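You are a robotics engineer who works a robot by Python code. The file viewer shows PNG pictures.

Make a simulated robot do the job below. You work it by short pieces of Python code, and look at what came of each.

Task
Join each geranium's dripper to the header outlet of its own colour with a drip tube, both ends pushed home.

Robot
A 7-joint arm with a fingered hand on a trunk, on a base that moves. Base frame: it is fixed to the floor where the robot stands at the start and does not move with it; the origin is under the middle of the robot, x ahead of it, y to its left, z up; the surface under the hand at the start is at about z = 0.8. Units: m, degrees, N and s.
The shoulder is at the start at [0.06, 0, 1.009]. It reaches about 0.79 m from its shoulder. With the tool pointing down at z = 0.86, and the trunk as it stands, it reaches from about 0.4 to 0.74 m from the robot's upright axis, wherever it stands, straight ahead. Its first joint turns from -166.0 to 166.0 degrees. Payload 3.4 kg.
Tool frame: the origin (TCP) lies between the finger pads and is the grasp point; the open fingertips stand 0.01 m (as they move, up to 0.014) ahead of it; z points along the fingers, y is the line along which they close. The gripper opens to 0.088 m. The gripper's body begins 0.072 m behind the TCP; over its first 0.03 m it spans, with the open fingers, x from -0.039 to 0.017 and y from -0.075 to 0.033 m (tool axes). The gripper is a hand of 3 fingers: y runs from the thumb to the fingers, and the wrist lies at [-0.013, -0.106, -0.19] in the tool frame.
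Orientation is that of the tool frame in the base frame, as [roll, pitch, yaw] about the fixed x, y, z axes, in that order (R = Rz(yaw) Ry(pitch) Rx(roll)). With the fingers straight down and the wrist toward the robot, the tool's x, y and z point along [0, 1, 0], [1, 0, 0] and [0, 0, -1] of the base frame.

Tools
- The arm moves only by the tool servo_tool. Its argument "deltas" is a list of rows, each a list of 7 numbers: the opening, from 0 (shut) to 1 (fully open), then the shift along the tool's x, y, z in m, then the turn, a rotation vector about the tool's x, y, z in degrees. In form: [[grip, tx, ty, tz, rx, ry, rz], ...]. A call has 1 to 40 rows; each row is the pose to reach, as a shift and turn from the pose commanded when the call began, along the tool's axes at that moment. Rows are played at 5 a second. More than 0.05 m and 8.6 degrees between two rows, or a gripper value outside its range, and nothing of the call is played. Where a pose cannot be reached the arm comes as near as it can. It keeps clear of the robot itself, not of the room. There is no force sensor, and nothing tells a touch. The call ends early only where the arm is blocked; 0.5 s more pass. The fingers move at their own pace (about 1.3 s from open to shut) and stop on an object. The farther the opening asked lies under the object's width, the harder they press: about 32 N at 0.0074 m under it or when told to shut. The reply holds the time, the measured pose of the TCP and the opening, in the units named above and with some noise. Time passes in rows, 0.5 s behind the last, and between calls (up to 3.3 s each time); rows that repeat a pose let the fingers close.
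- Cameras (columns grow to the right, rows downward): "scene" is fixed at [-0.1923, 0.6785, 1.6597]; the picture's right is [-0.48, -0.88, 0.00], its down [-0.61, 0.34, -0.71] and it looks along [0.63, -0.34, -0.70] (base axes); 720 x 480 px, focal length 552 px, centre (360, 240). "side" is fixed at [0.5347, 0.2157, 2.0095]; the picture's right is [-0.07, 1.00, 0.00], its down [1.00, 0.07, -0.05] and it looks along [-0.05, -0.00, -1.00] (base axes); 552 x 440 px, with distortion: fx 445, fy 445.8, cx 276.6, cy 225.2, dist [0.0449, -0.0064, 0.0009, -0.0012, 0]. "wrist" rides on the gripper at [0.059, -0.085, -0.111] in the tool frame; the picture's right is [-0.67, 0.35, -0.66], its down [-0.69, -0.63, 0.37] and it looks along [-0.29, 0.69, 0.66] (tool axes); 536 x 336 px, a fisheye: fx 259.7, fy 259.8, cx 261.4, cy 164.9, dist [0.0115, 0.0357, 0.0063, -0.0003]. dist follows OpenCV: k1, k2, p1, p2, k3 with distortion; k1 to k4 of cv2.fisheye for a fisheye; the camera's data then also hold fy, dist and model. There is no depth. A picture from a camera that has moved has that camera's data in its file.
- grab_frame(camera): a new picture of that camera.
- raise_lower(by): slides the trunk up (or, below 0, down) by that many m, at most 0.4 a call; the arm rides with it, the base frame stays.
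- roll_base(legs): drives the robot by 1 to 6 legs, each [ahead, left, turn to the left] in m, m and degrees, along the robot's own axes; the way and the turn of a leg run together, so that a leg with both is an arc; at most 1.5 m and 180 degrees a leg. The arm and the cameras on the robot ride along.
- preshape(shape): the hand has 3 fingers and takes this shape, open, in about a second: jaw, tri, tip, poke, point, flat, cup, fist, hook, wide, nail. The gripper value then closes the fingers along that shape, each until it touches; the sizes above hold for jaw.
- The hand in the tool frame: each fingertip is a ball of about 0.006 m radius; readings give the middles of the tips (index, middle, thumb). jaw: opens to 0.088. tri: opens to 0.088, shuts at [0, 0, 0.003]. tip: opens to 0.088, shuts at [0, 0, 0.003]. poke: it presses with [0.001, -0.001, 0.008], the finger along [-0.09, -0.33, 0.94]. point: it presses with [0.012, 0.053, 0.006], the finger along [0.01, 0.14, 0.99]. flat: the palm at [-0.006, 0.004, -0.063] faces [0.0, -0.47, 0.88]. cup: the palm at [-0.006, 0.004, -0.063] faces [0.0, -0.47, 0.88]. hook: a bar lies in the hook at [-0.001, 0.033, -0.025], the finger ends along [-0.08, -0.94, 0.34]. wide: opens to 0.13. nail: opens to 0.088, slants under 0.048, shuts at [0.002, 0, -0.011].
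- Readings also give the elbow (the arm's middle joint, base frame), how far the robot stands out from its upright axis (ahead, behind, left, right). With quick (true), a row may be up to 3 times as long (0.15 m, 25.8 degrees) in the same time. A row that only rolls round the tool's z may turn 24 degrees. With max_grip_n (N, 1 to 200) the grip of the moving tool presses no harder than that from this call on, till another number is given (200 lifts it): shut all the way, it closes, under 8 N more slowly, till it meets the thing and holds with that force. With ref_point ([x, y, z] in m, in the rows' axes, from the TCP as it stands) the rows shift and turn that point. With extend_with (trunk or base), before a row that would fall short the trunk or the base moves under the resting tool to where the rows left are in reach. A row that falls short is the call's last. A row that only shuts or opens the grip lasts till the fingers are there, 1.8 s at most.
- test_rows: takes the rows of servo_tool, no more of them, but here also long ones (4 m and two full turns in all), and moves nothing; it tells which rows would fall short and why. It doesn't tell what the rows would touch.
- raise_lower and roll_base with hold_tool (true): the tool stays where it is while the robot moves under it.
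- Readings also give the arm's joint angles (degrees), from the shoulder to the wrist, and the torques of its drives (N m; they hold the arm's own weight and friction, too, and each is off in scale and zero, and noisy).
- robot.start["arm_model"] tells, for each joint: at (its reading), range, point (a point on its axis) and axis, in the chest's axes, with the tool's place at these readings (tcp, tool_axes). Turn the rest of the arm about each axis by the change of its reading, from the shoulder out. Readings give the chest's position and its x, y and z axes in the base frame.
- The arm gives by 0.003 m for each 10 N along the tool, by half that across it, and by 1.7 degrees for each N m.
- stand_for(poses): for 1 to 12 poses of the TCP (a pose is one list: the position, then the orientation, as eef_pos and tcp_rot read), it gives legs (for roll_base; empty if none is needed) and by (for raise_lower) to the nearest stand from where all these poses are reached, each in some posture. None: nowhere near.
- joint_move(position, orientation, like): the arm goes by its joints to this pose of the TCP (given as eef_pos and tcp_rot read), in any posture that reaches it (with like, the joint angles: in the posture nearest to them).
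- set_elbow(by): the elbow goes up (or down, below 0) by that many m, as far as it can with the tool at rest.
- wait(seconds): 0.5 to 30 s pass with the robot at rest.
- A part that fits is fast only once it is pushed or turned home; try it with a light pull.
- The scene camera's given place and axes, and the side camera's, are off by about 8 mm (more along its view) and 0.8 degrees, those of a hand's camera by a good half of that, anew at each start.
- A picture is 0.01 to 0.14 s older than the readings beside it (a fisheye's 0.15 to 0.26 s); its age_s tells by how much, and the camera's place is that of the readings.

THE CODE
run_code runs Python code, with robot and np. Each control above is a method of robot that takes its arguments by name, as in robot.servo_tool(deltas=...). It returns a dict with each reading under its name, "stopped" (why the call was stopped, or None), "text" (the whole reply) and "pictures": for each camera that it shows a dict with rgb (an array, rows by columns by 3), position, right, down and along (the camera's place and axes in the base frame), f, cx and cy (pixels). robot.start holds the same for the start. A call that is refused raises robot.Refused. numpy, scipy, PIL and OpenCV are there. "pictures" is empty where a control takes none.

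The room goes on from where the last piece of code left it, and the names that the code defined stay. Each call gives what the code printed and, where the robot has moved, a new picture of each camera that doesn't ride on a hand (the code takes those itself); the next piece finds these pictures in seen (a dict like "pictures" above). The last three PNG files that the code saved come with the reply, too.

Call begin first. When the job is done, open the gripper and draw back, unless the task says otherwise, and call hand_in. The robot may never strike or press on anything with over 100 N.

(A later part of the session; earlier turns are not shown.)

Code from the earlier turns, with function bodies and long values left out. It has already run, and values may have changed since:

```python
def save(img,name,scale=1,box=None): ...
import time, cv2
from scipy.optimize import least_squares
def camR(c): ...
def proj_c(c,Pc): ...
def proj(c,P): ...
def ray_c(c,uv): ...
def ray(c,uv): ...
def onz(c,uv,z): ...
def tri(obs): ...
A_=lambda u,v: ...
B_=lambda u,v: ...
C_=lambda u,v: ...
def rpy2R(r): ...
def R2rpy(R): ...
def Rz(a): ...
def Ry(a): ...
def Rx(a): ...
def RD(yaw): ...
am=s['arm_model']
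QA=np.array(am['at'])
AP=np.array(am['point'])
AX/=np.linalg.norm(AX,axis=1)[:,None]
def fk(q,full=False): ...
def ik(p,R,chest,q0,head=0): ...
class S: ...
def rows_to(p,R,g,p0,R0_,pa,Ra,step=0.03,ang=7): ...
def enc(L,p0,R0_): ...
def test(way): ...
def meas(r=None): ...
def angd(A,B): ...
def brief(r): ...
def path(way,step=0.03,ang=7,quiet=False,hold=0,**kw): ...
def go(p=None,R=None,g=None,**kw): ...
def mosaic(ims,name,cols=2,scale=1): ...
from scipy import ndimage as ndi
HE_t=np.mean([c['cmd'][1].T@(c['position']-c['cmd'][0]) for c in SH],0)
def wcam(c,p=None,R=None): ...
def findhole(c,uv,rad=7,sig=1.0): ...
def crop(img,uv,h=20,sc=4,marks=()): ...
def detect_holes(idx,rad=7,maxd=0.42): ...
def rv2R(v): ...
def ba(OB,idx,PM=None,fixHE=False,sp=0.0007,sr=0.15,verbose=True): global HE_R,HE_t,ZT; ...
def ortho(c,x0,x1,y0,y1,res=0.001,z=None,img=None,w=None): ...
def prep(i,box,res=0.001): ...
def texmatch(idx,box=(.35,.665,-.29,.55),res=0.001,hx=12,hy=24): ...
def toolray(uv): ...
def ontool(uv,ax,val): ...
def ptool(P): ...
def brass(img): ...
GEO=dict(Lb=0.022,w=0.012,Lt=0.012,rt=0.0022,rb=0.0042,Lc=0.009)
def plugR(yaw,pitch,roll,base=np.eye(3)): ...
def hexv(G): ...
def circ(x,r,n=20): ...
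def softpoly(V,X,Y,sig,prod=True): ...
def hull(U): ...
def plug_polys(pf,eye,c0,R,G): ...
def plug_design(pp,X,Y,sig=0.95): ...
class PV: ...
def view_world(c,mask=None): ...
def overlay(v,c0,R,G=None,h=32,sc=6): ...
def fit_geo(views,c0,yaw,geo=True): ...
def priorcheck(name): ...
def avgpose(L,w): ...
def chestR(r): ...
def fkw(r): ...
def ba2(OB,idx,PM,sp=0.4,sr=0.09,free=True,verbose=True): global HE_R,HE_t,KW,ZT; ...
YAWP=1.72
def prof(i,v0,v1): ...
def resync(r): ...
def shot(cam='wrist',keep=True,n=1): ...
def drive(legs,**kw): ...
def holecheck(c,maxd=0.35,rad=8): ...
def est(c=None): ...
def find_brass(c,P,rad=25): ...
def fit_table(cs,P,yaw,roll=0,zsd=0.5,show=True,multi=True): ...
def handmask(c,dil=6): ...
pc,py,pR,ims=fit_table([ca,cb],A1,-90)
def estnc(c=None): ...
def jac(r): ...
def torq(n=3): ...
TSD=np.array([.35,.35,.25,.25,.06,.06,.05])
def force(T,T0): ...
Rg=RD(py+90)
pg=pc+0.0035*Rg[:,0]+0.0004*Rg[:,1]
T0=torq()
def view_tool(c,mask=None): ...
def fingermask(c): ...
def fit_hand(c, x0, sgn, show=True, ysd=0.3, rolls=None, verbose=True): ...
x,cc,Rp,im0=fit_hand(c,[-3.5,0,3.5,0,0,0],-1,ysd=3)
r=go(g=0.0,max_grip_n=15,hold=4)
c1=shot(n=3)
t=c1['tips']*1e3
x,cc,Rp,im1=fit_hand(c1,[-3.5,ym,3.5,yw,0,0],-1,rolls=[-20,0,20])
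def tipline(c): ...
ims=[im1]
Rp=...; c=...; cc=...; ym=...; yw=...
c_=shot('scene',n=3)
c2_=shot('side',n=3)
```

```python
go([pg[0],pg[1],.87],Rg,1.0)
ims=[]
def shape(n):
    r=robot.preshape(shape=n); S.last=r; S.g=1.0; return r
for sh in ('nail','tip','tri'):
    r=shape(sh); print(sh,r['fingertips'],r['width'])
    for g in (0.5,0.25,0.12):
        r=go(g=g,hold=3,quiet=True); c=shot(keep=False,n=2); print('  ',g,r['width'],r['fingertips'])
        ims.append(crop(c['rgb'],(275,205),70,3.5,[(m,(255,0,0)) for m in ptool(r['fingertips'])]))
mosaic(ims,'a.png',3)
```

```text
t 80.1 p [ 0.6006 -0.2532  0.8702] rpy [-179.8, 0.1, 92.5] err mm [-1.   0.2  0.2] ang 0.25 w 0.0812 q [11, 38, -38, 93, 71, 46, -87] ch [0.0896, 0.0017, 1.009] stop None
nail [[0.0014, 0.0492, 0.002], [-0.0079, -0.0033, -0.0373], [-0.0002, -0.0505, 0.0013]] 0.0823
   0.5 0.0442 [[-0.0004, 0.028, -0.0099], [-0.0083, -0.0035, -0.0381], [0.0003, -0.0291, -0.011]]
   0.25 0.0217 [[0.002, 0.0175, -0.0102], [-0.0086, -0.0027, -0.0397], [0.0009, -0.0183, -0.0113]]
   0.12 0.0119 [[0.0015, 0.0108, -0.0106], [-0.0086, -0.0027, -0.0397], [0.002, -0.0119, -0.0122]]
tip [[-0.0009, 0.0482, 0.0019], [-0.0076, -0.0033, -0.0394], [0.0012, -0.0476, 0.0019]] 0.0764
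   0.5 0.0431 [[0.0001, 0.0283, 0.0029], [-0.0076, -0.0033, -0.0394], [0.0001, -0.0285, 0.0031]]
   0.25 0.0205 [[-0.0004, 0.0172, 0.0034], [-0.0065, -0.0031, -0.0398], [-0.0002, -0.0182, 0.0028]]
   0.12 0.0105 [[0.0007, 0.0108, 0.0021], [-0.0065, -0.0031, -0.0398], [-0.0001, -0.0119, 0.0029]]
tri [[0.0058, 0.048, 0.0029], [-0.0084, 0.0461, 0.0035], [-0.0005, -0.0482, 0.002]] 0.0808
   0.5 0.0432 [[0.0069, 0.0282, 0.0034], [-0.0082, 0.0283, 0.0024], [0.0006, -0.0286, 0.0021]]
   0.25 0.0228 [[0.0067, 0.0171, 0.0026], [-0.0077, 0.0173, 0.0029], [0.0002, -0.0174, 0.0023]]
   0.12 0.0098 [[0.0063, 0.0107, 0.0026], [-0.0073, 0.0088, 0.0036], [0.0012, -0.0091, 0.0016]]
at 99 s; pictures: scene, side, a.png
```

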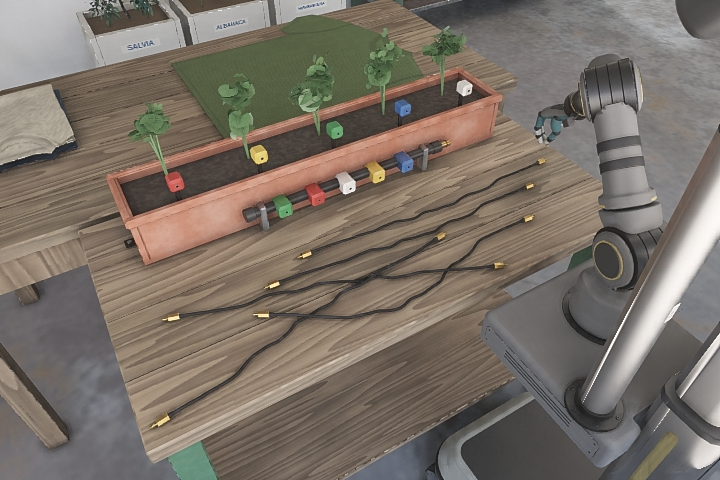

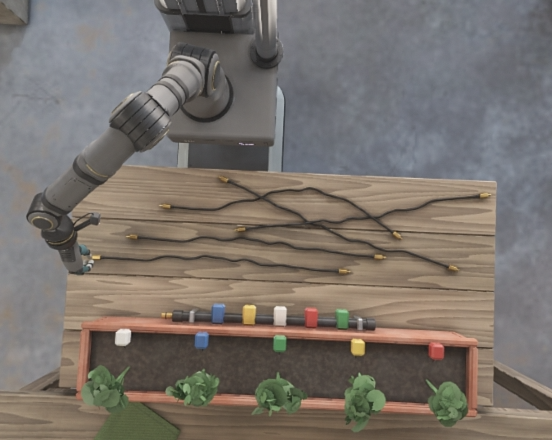

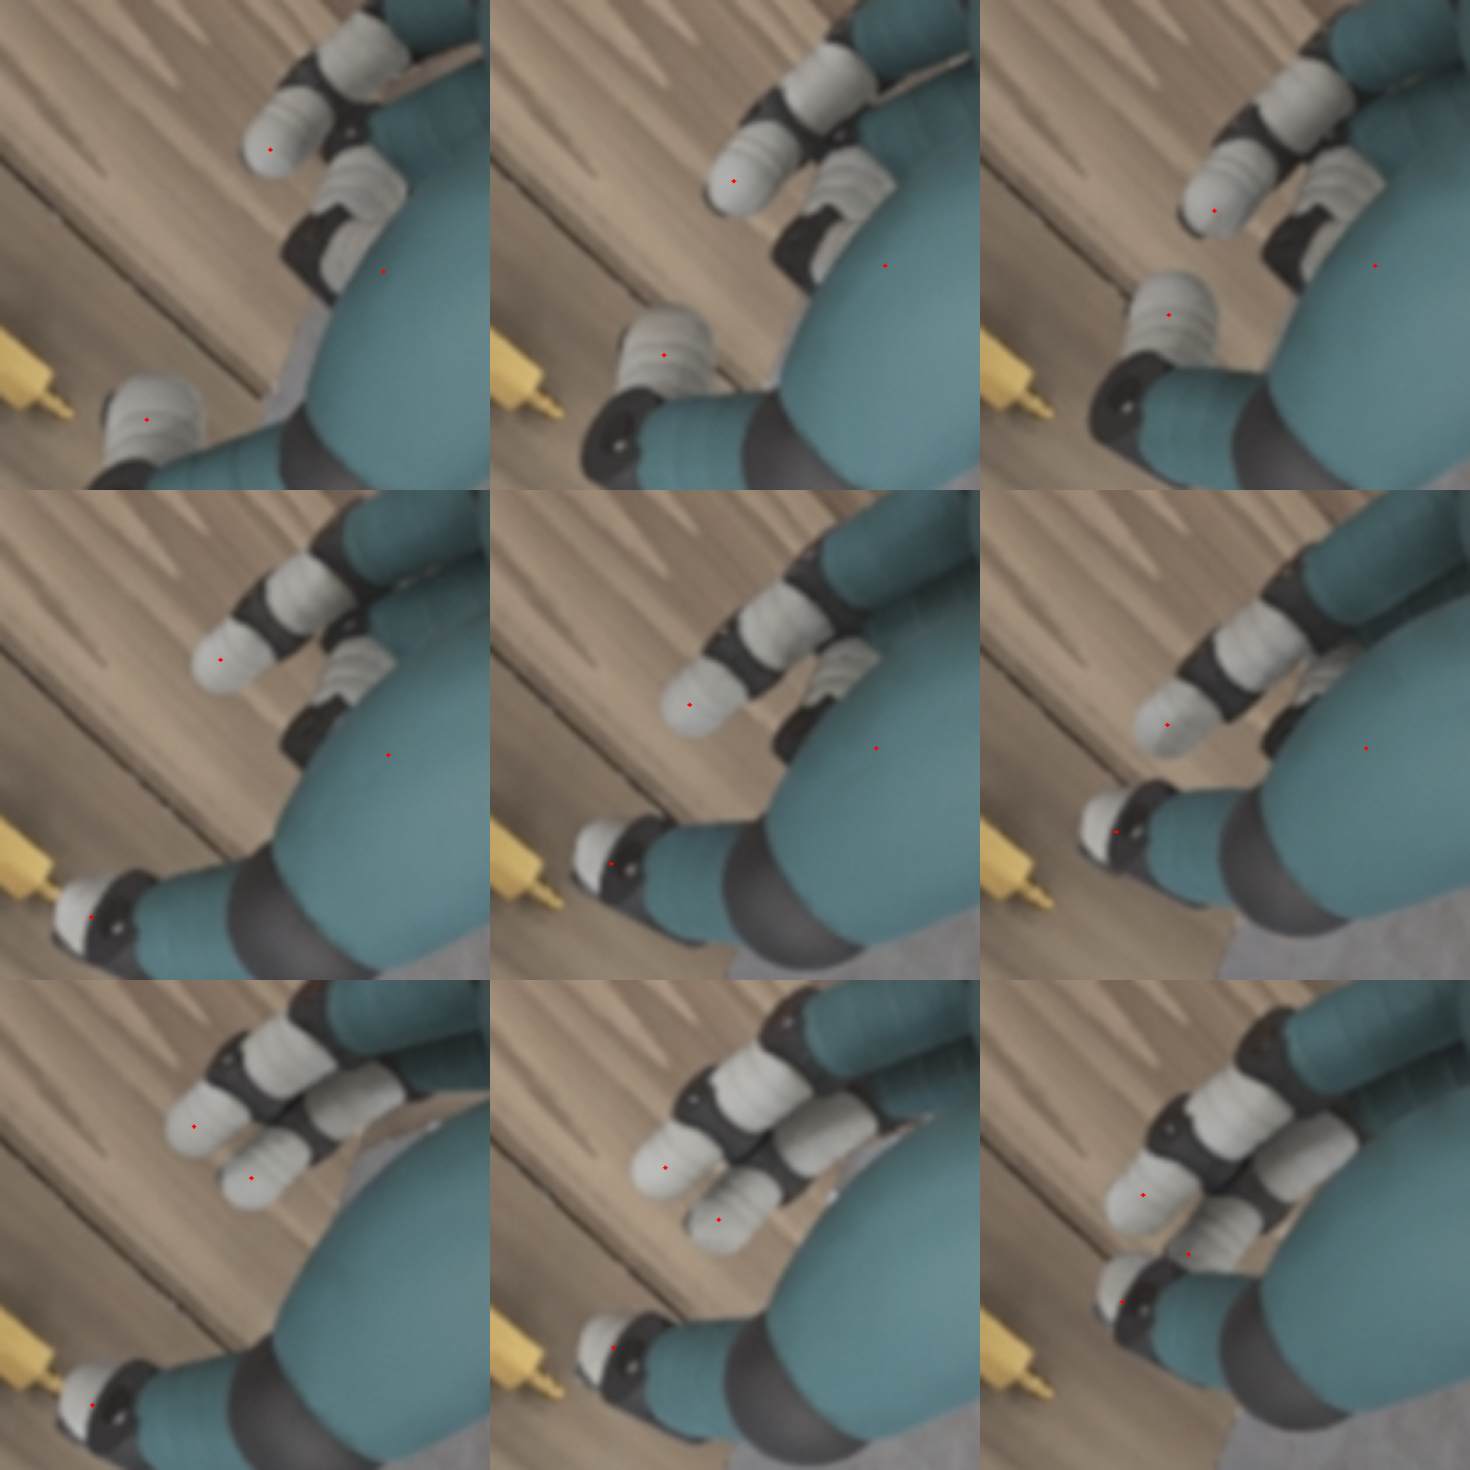

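```python
shape('nail'); go(g=0.27,hold=2,quiet=True)
go([pg[0],pg[1]-0.012,.83],Rg,hold=2); cb=shot(n=2)
pc,py,pR,ims=fit_table([cb],pc,py,multi=False)
Rg=RD(py+90); pg=pc-0.001*Rg[:,0]+0.0004*Rg[:,1]
go([pg[0],pg[1],.808],Rg,hold=2); T0=torq()
for z in np.arange(.801,.792,-0.001):
    go([pg[0],pg[1],z],Rg,hold=1,quiet=True); T=torq(2); p,R=estnc(); F=force(T,T0)
    print(round(z,4),np.round((p-S.p)*1e3,1),'F',np.round(F,1),S.last['fingertips'])
    if F[2]>1.2: break
c0_=shot(n=2)
r=go(g=0.0,max_grip_n=5,hold=6); print(r['fingertips'],r['width']); print('F',force(torq(),T0)); c1=shot(n=3)
mosaic([crop(c['rgb'],(275,205),45,7,[(m,(255,0,0)) for m in ptool(c['tips'])]) for c in (c0_,c1)],'a.png',2)
```

```text
t 102.8 p [ 0.6    -0.2643  0.8323] rpy [-179.8, 0.1, 92.5] err mm [-1.6  1.1  2.3] ang 0.25 w 0.0237 q [15, 43, -35, 92, 76, 45, -92] ch [0.0896, 0.0017, 1.009] stop None
plug [ 0.5995 -0.2572  0.8066] yaw -85.5 pitch 1.0 roll -0.9 cost 0.0465
t 103.6 p [ 0.597  -0.2578  0.8081] rpy [-179.8, 0.2, 94.4] err mm [-3.   0.4  0.1] ang 0.31 w 0.0237 q [15, 45, -34, 93, 80, 45, -98] ch [0.0901, 0.0014, 1.0088] stop None
0.801 [0.  0.9 2.7] F [ 0.3 -0.1 -0.2] [[0.001, 0.0176, -0.0097], [-0.0083, -0.0031, -0.0392], [0.0005, -0.0185, -0.0114]]
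0.8 [-0.9 -0.4  2.1] F [ 0.2 -0.1 -0.1] [[0.001, 0.0176, -0.0097], [-0.0083, -0.0031, -0.0392], [0.0005, -0.0185, -0.0114]]
0.799 [-1.  -0.1  1.2] F [ 0.1 -0.  -0.2] [[0.001, 0.0176, -0.0097], [-0.0083, -0.0031, -0.0392], [0.0005, -0.0185, -0.0114]]
0.798 [-1.  -0.4  0.7] F [ 0.1 -0.1 -0.1] [[0.001, 0.0176, -0.0097], [-0.0083, -0.0031, -0.0392], [0.0005, -0.0185, -0.0114]]
0.797 [-0.9  0.6  0.8] F [ 0.2 -0.1 -0.2] [[0.001, 0.0176, -0.0097], [-0.0083, -0.0031, -0.0392], [0.0005, -0.0185, -0.0114]]
0.796 [-1.   0.2  0.8] F [ 0.7 -0.2  1.2] [[0.001, 0.0176, -0.0097], [-0.0083, -0.0031, -0.0392], [0.0005, -0.0185, -0.0114]]
0.795 [-1.3  0.1  1.2] F [ 1.3 -0.5  2.7] [[0.0017, 0.0176, -0.011], [-0.0083, -0.0031, -0.0392], [0.0005, -0.0185, -0.0114]]
t 119.0 p [ 0.5974 -0.2581  0.7949] rpy [-179.8, 0.2, 94.4] err mm [-2.6  0.1 -0.1] ang 0.31 w 0.0099 q [16, 47, -32, 93, 82, 44, -100] ch [0.09, 0.0014, 1.0088] stop None
[[0.0024, 0.0088, -0.011], [-0.0081, -0.0017, -0.0485], [0.0023, -0.0131, -0.0117]] 0.0099
F [ 0.6638 -0.5334  2.204 ]
at 121 s; pictures: scene, side, a.png
```

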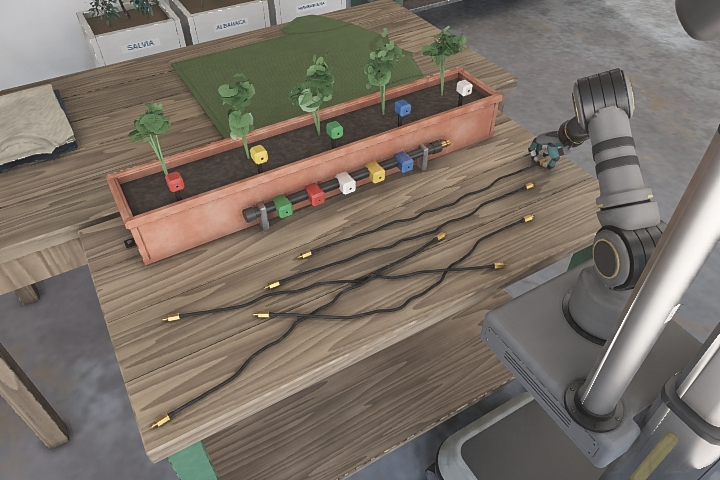

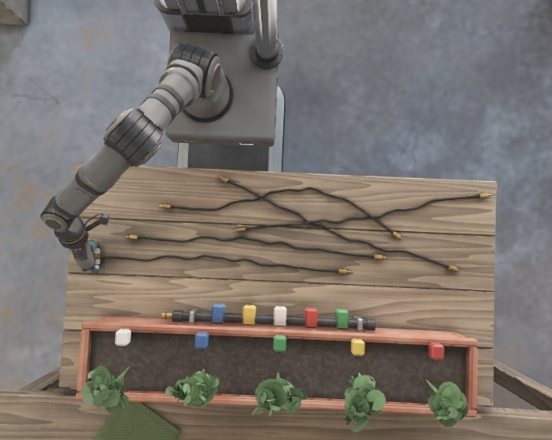

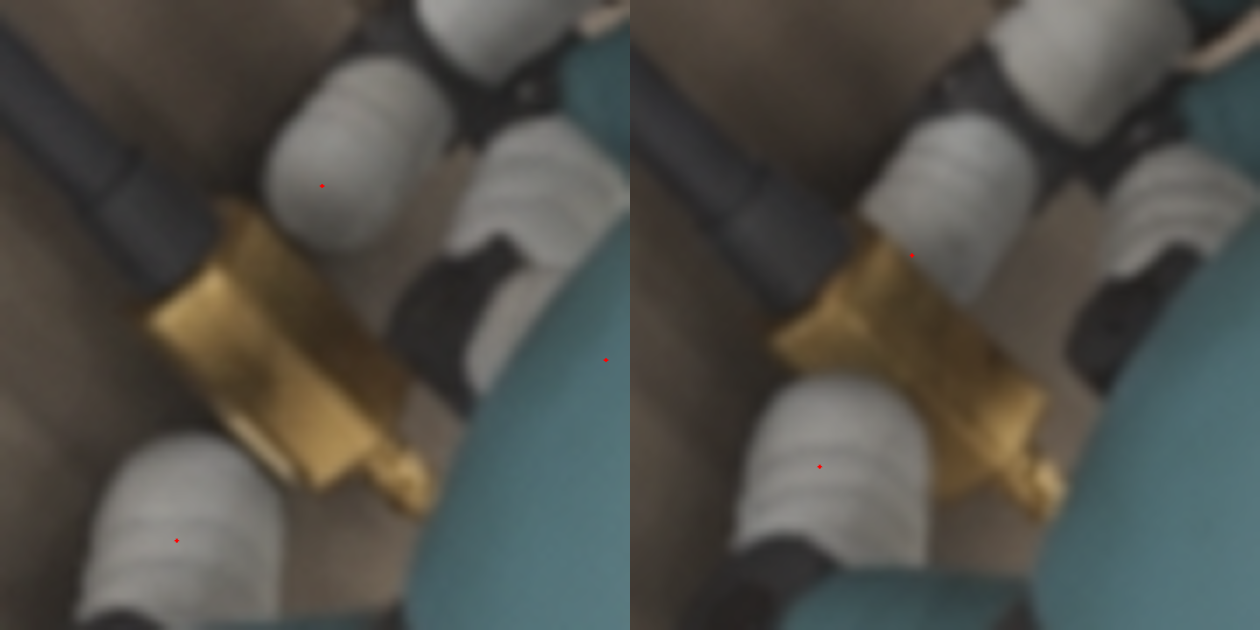

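```python
def fingermask(c):
    f=cv2.GaussianBlur(c['rgb'],(0,0),0.6).astype(float); tp=ptool(c['tips'])
    teal=(f[...,2]>f[...,0]+10)&(f[...,1]>f[...,0]+10)
    m=np.zeros(f.shape[:2],np.uint8); cv2.circle(m,tuple(np.round(tp[2]).astype(int).tolist()),19,1,-1)
    grey=(brass(f)<0.075)&(f.mean(2)>62)&(m>0)
    lab,n=ndi.label(ndi.binary_opening(grey)); k=lab[int(tp[2][1]),int(tp[2][0])]
    th=(lab==k) if k else np.zeros_like(grey)
    return ndi.binary_dilation(teal|th,iterations=2)
def fit_hand(c,x0,sgn,sd=(0.5,3,20),rolls=None,verbose=False):
    v=view_tool(c,fingermask(c)); base=np.eye(3) if sgn>0 else Rz(180); best=None
    un=lambda x:(x[:3]*1e-3,plugR(x[3],x[4],x[5],base))
    for roll in (rolls or [x0[5]]):
        x=np.array(x0,float); x[5]=roll
        for it in range(3):
            v.setup(*un(x),GEO,4 if it==0 else 2)
            r=least_squares(lambda x:np.r_[v.res(*un(x),GEO),(x[1]-x0[1])/sd[0],(x[3]-x0[3])/sd[1],(x[4]-x0[4])/sd[2],(x[5]-roll)/20],x,max_nfev=15); x=r.x
        sc_=r.cost/len(r.fun)
        if verbose: print('  fit',np.round(x,1),round(sc_,4))
        if best is None or sc_<best[0]: best=(sc_,x)
    x=best[1]; cc,R=un(x); tip=cc+R[:,0]*(GEO['Lb']/2+GEO['Lt'])
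    print('in hand',np.round(x,1),'tip',np.round(tip*1e3,1),'px',np.round(ptool(tip)[0],1),'cost',round(best[0],4))
    im=overlay(v,cc,R,None,36,6); return x,cc,R,np.vstack([im,crop(c['rgb'],ptool(cc+R[:,0]*.004)[0],36,6)])
x0_,_,_,im0=fit_hand(c0_,[0,0,-10.5,0,0,0],-1,sd=(2,3,3))
x,cc,Rp,im1=fit_hand(c1,[0,-2,-11,0,0,0],-1,rolls=[-20,0,20],verbose=True); ims=[im0,im1]
for z in (.803,.83):
    go([pg[0],pg[1],z],Rg,step=0.005,hold=2); c=shot(n=3); print(c['tips'].tolist())
    x,cc,Rp,im=fit_hand(c,[x[0],(c['tips'][0,1]+c['tips'][2,1])*500,x[2],0,0,0],-1,rolls=[-20,0,20],verbose=True); ims.append(im)
mosaic(ims,'a.png',4); save(c['rgb'],'b.png',2)
```

```text
in hand [  1.    0.  -12.2   1.   -0.8  -2.6] tip [-20.2  -0.3 -12. ] px [291.6 232. ] cost 0.0734
  fit [  1.6  -1.9 -13.3  -2.2  -1.9   0.8] 0.0644
  fit [  1.6  -1.8 -13.2  -2.3  -2.    1.2] 0.064
  fit [  1.6  -1.9 -13.7  -1.7  -2.3  14.4] 0.0651
in hand [  1.6  -1.8 -13.2  -2.3  -2.    1.2] tip [-19.6  -1.  -12.5] px [291.3 232.2] cost 0.064
t 121.4 p [ 0.598  -0.258   0.8019] rpy [-179.8, 0.2, 94.4] err mm [-2.   0.2 -1.1] ang 0.31 w 0.0089 q [16, 46, -33, 93, 81, 44, -99] ch [0.0901, 0.0014, 1.0088] stop None
[[0.0024, 0.0088, -0.011], [-0.0081, -0.0017, -0.0485], [0.0028, -0.0131, -0.0107]]
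  fit [  2.   -1.9 -12.7  -3.5  -3.3 -46. ] 0.0687
  fit [  2.5  -2.  -12.7  -5.6  -5.1   5.5] 0.0669
  fit [  2.   -1.9 -12.7  -3.5  -3.3  14. ] 0.0681
in hand [  2.5  -2.  -12.7  -5.6  -5.1   5.5] tip [-18.5   0.1 -10.8] px [288.5 230.2] cost 0.0669
t 123.3 p [ 0.5985 -0.2577  0.829 ] rpy [-179.8, 0.2, 94.4] err mm [-1.5  0.5 -1. ] ang 0.31 w 0.0086 q [15, 43, -35, 92, 77, 46, -94] ch [0.0901, 0.0014, 1.0088] stop None
[[0.0036, 0.009, -0.0105], [-0.0081, -0.0017, -0.0485], [0.0029, -0.0126, -0.0118]]
  fit [  1.2  -1.2 -10.7  -2.2   0.2  -3.7] 0.0573
  fit [  1.2  -1.2 -10.8  -2.1   0.3  -3.4] 0.0572
  fit [  1.4  -1.3 -11.2  -2.3  -0.3  13.1] 0.0637
in hand [  1.2  -1.2 -10.8  -2.1   0.3  -3.4] tip [-20.   -0.4 -10.9] px [290.  232.3] cost 0.0572
at 123 s; pictures: scene, side, a.png, b.png
```

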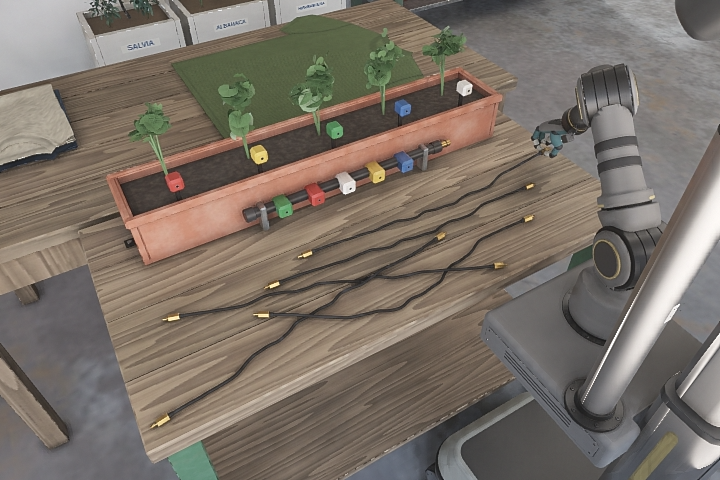

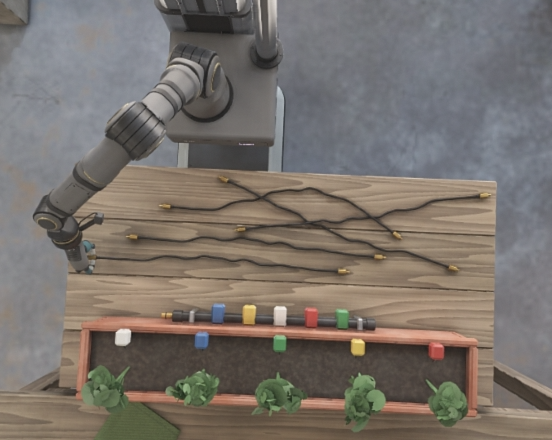

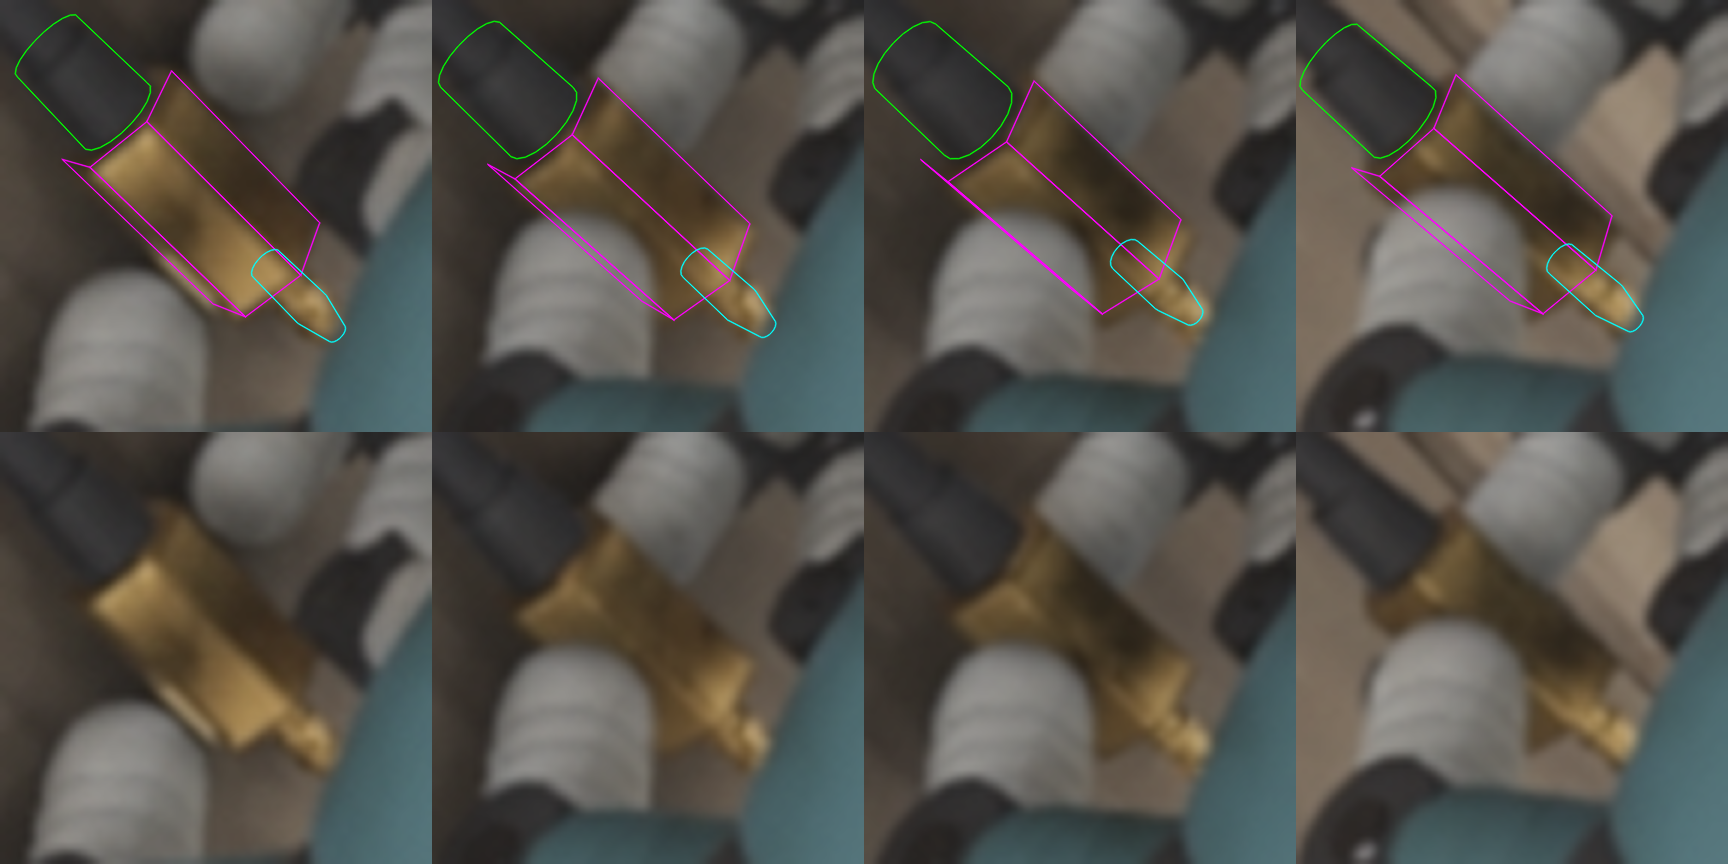

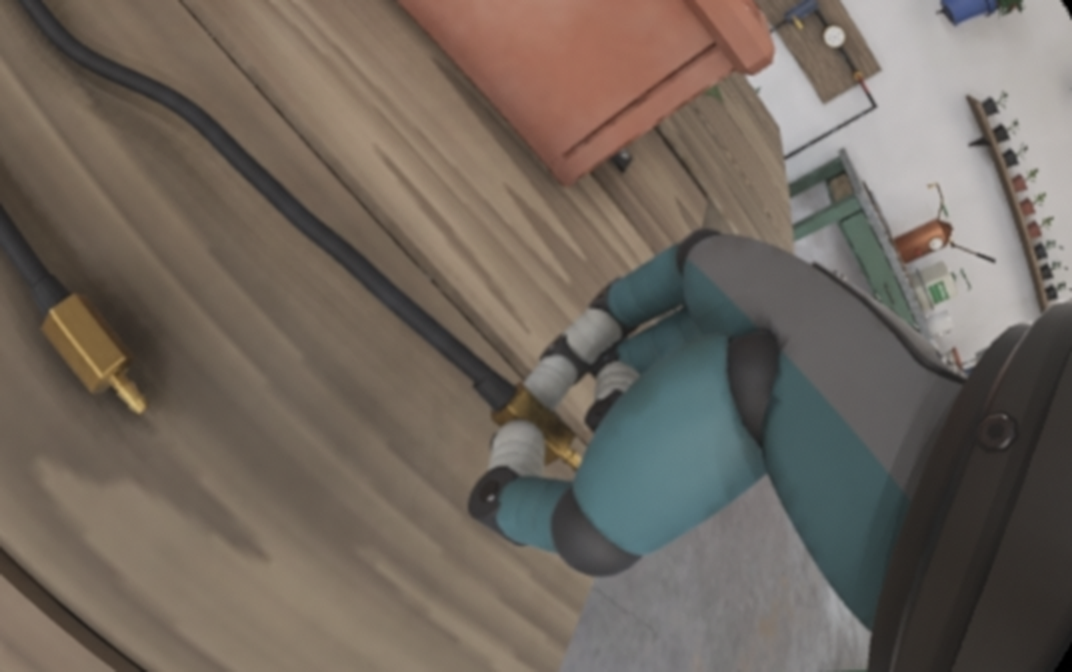

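```python
ims=[]; go([pg[0],pg[1],.815],Rg,step=0.005,quiet=True)
for N in (5,8,12):
    r=go(g=0.0,max_grip_n=N,hold=8,quiet=True); c=shot(n=3); print(N,r['width'],c['tips'].tolist())
    m=np.clip(brass(c['rgb'])*900,0,255).astype(np.uint8)
    ims.append(np.vstack([crop(c['rgb'],(272,215),36,6),crop(np.dstack([m]*3),(272,215),36,6)]))
r=robot.wait(seconds=8); S.last=r; c=shot(n=3); print(r['width'],c['tips'].tolist()); ims.append(crop(c['rgb'],(272,215),36,6))
mosaic(ims,'a.png',4)
```

```text
5 0.0067 [[0.003, 0.0079, -0.0108], [-0.0081, -0.0017, -0.0485], [0.0026, -0.0136, -0.0105]]
8 0.0068 [[0.003, 0.0079, -0.0108], [-0.0084, -0.0017, -0.0498], [0.0021, -0.0118, -0.0111]]
12 0.0065 [[0.0041, 0.0078, -0.0104], [-0.0084, -0.0017, -0.0498], [0.0017, -0.0114, -0.0125]]
0.0059 [[0.0041, 0.0078, -0.0104], [-0.0084, -0.0017, -0.0498], [0.0038, -0.0115, -0.0109]]
at 138 s; pictures: scene, side, a.png
```

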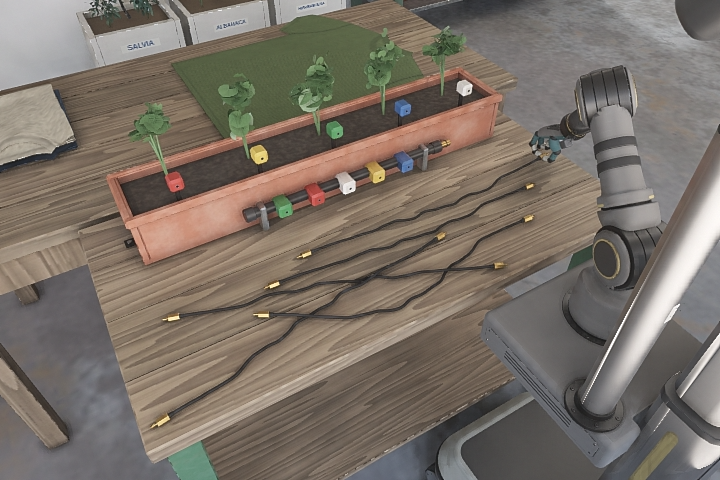

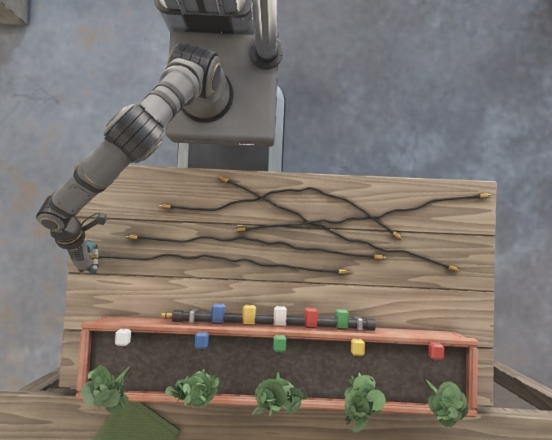

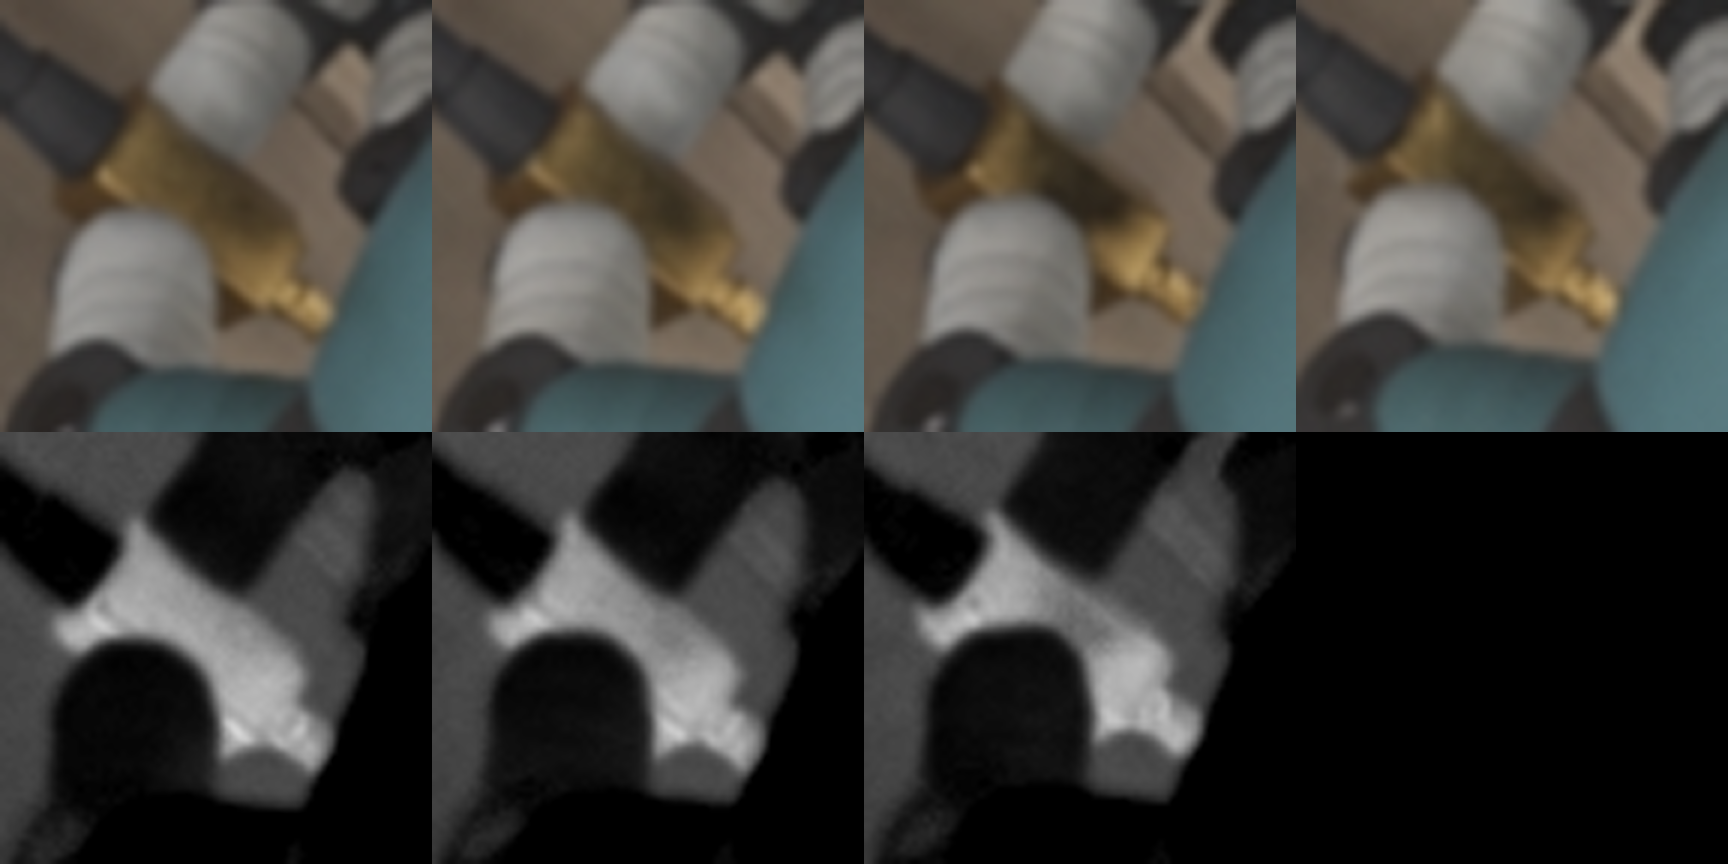

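```python
class HV(PV):
    def setup(s_,c0,R,G,band=3):
        pp=plug_polys(s_.pf,s_.eye,c0,R,G); m=np.zeros(s_.img.shape[:2],np.uint8)
        for k in ('sil','tip'): cv2.fillConvexPoly(m,np.round(pp[k]).astype(np.int32),1)
        m=ndi.binary_dilation(m,iterations=band,structure=np.ones((3,3)))&~s_.mask
        s_.Y,s_.X=[a.astype(float) for a in np.nonzero(m)]; f=s_.img; b=(f[...,0]*0.3+f[...,1]*0.7-f[...,2])/(f.sum(2)+20)
        s_.I=np.clip((b[m]-0.070)/0.060,0,1)
    def res(s_,c0,R,G):
        pp=plug_polys(s_.pf,s_.eye,c0,R,G); sg=0.65
        body=softpoly(pp['sil'],s_.X,s_.Y,sg,False); tip=softpoly(pp['tip'],s_.X,s_.Y,sg,False); boot=softpoly(pp['boot'],s_.X,s_.Y,sg,False)
        m=np.clip(body+tip,0,1)*((1-boot) if pp['back'] else 1); r=(m-s_.I)/0.15
        return np.sign(r)*np.sqrt(2*np.log1p(r*r/2))*0.5
def fit_hand(c,x0=None,sgn=-1,sd=(0.4,3,20),rolls=(0,30),verbose=False,G=None):
    G=G or GEO; v=HV(c['rgb'],ptool,HE_t,fingermask(c)); base=np.eye(3) if sgn>0 else Rz(180); best=None
    un=lambda x:(x[:3]*1e-3,plugR(x[3],x[4],x[5],base))
    for roll in rolls:
        x=np.array(x0,float); x[5]=roll
        for it in range(3):
            v.setup(*un(x),G,5 if it==0 else 3)
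            r=least_squares(lambda x:np.r_[v.res(*un(x),G),(x[1]-x0[1])/sd[0],(x[3]-x0[3])/sd[1],(x[4]-x0[4])/sd[2],(x[5]-roll)/20],x,max_nfev=20); x=r.x
        sc_=r.cost/len(r.fun)
        if verbose: print('  fit',np.round(x,1),round(sc_,4))
        if best is None or sc_<best[0]: best=(sc_,x)
    x=best[1]; cc,R=un(x); tip=cc+R[:,0]*(G['Lb']/2+G['Lt'])
    print('in hand',np.round(x,1),'tip',np.round(tip*1e3,1),'px',np.round(ptool(tip)[0],1),'cost',round(best[0],4),'tips',np.round(c['tips'][[0,2]]*1e3,1).tolist())
    im=overlay(v,cc,R,G,36,6); return x,cc,R,np.vstack([im,crop(c['rgb'],ptool(cc+R[:,0]*.004)[0],36,6)])
ims=[]
x,cc,Rp,im=fit_hand(c0_,[0,0,-10.5,0,0,0],-1,sd=(3,10,10),verbose=True); ims.append(im)
x,cc,Rp,im=fit_hand(c,[2,-1.8,-11,0,0,0],-1,sd=(3,10,10),verbose=True); ims.append(im)
path([([.60,-.25,.87],RD(10)),([.635,-.18,.90],RD(60)),([.65,-.10,.90],RD(100))],step=0.012,ang=4,hold=2,max_grip_n=8)
c=shot(n=3); x,cc,Rp,im=fit_hand(c,[2,-1.8,-11,0,0,0],-1,sd=(3,10,10),verbose=True); ims.append(im)
mosaic(ims,'a.png',4); save(c['rgb'],'b.png',2)
```

```text
fit [-3.1  4.4 -6.9  6.4  3.3 -8.2] 0.0442
  fit [-2.5  3.6 -8.   5.9  2.6 26.5] 0.0433
in hand [-2.5  3.6 -8.   5.9  2.6 26.5] tip [-23.6   1.4  -9. ] px [292.3 234. ] cost 0.0433 tips [[1.7, 17.6, -11.0], [0.5, -18.5, -11.4]]
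  fit [-4.9  5.6 -1.2  4.8 12.2 17. ] 0.0579
  fit [-4.9  5.6 -1.1  4.8 12.2 17.7] 0.0579
in hand [-4.9  5.6 -1.1  4.8 12.2 17.7] tip [-25.5   3.9  -5.6] px [291.4 233.7] cost 0.0579 tips [[4.1, 7.8, -10.4], [3.8, -11.5, -10.9]]
t 144.2 p [ 0.6481 -0.0987  0.898 ] rpy [-180.0, -0.3, -169.9] err mm [-1.9  1.3 -2. ] ang 0.32 w 0.006 q [20, 73, -20, 17, 51, 110, -118] ch [0.0898, 0.0023, 1.0086] stop None
  fit [-3.5  3.4 -3.9  6.4 18.   6.8] 0.0746
  fit [-4.1  4.1 -2.8  5.4 17.3 18.7] 0.0705
in hand [-4.1  4.1 -2.8  5.4 17.3 18.7] tip [-24.2   2.2  -9.1] px [293.5 233.5] cost 0.0705 tips [[3.1, 8.5, -10.2], [2.4, -12.3, -10.5]]
at 144 s; pictures: scene, side, a.png, b.png
```

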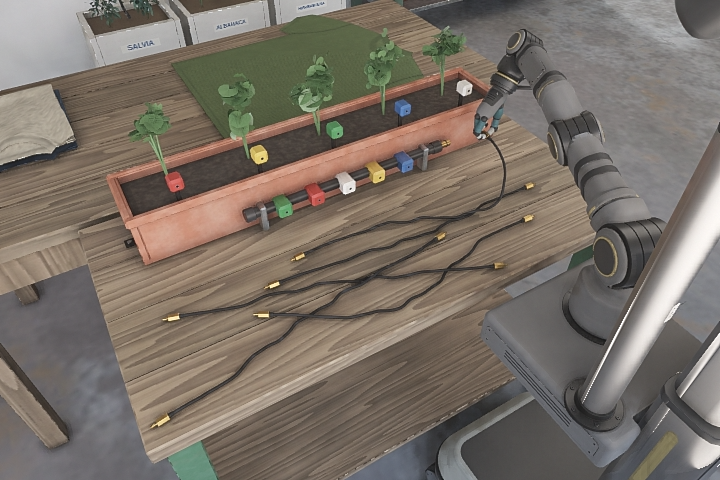

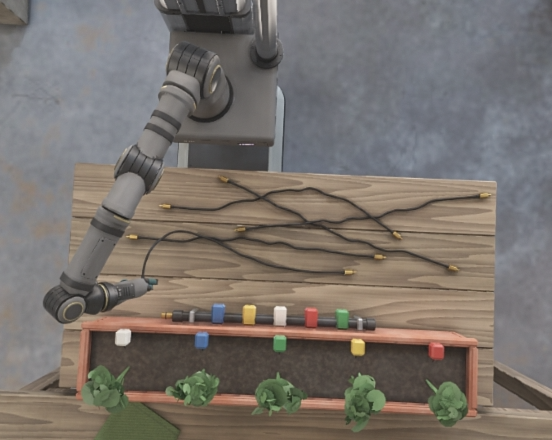

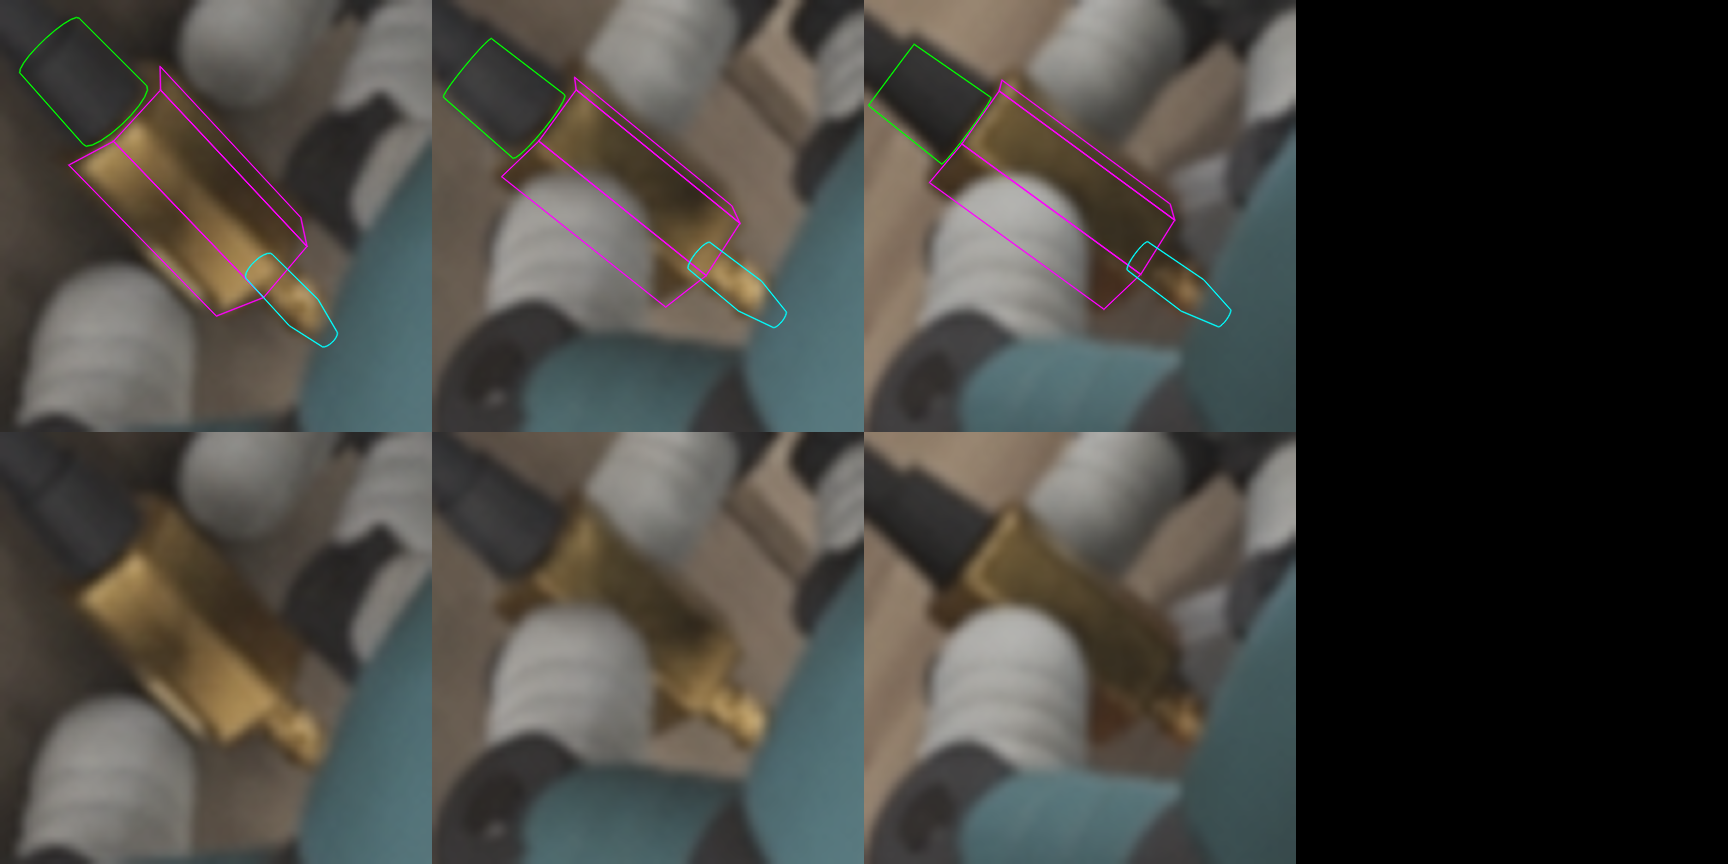

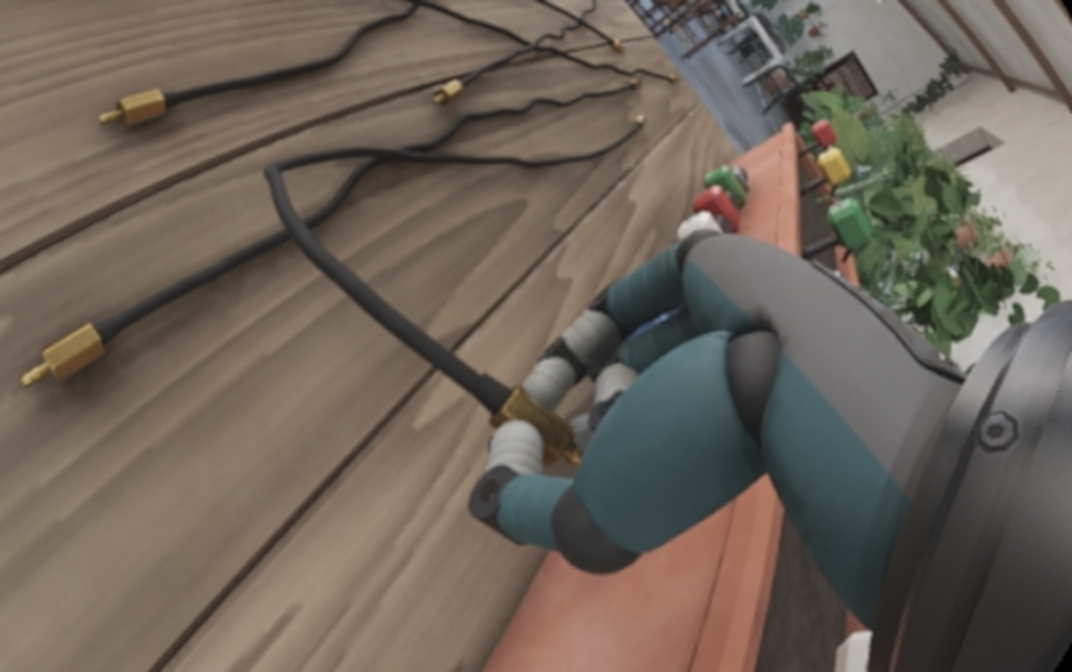

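```python
RN=RD(90+YAWP); RP=RD(-90+YAWP)
GH=dict(GEO); GH.update(w=0.0109,Lb=0.0206)
def ymid(c): return (c['tips'][0,1]+c['tips'][2,1])*500
path([([.645,0.0,.88],RN),([.64,.07,.85],RN)],step=0.012,ang=4,hold=2)
c=shot(n=3); holecheck(c); x,cc,Rp,im=fit_hand(c,[2,-1.9,-11,0,5,0],-1,sd=(0.05,0.3,20),verbose=True)
def fixedcrops(P,h=28,sc=10,n=4):
    a=shot('scene',n=n); b=shot('side',n=n); return [crop(k['rgb'],proj(FC.get(k['cam'],k),P),h,sc) for k in (a,b)]
FC={}
mosaic(fixedcrops(S.p+[0,0,.01]),'a.png',2); save(c['rgb'],'b.png',2); save(im,'c.png')
```

```text
t 148.9 p [0.6407 0.0703 0.8496] rpy [-179.9, -0.2, -178.0] err mm [ 0.7  0.3 -0.4] ang 0.36 w 0.0063 q [-8, 51, -23, 69, 55, 78, -118] ch [0.09, 0.0033, 1.0101] stop None
  fit [ -2.1  -1.9 -11.8  -0.3  15.2   8.2] 0.0836
  fit [ -2.1  -1.9 -11.8  -0.2  15.2   8.2] 0.0841
in hand [ -2.1  -1.9 -11.8  -0.3  15.2   8.2] tip [-22.6  -1.8 -17.3] px [300.5 234.6] cost 0.0836 tips [[3.1, 8.5, -10.2], [1.8, -12.0, -11.6]]
at 151 s; pictures: scene, side, a.png, b.png, c.png
```

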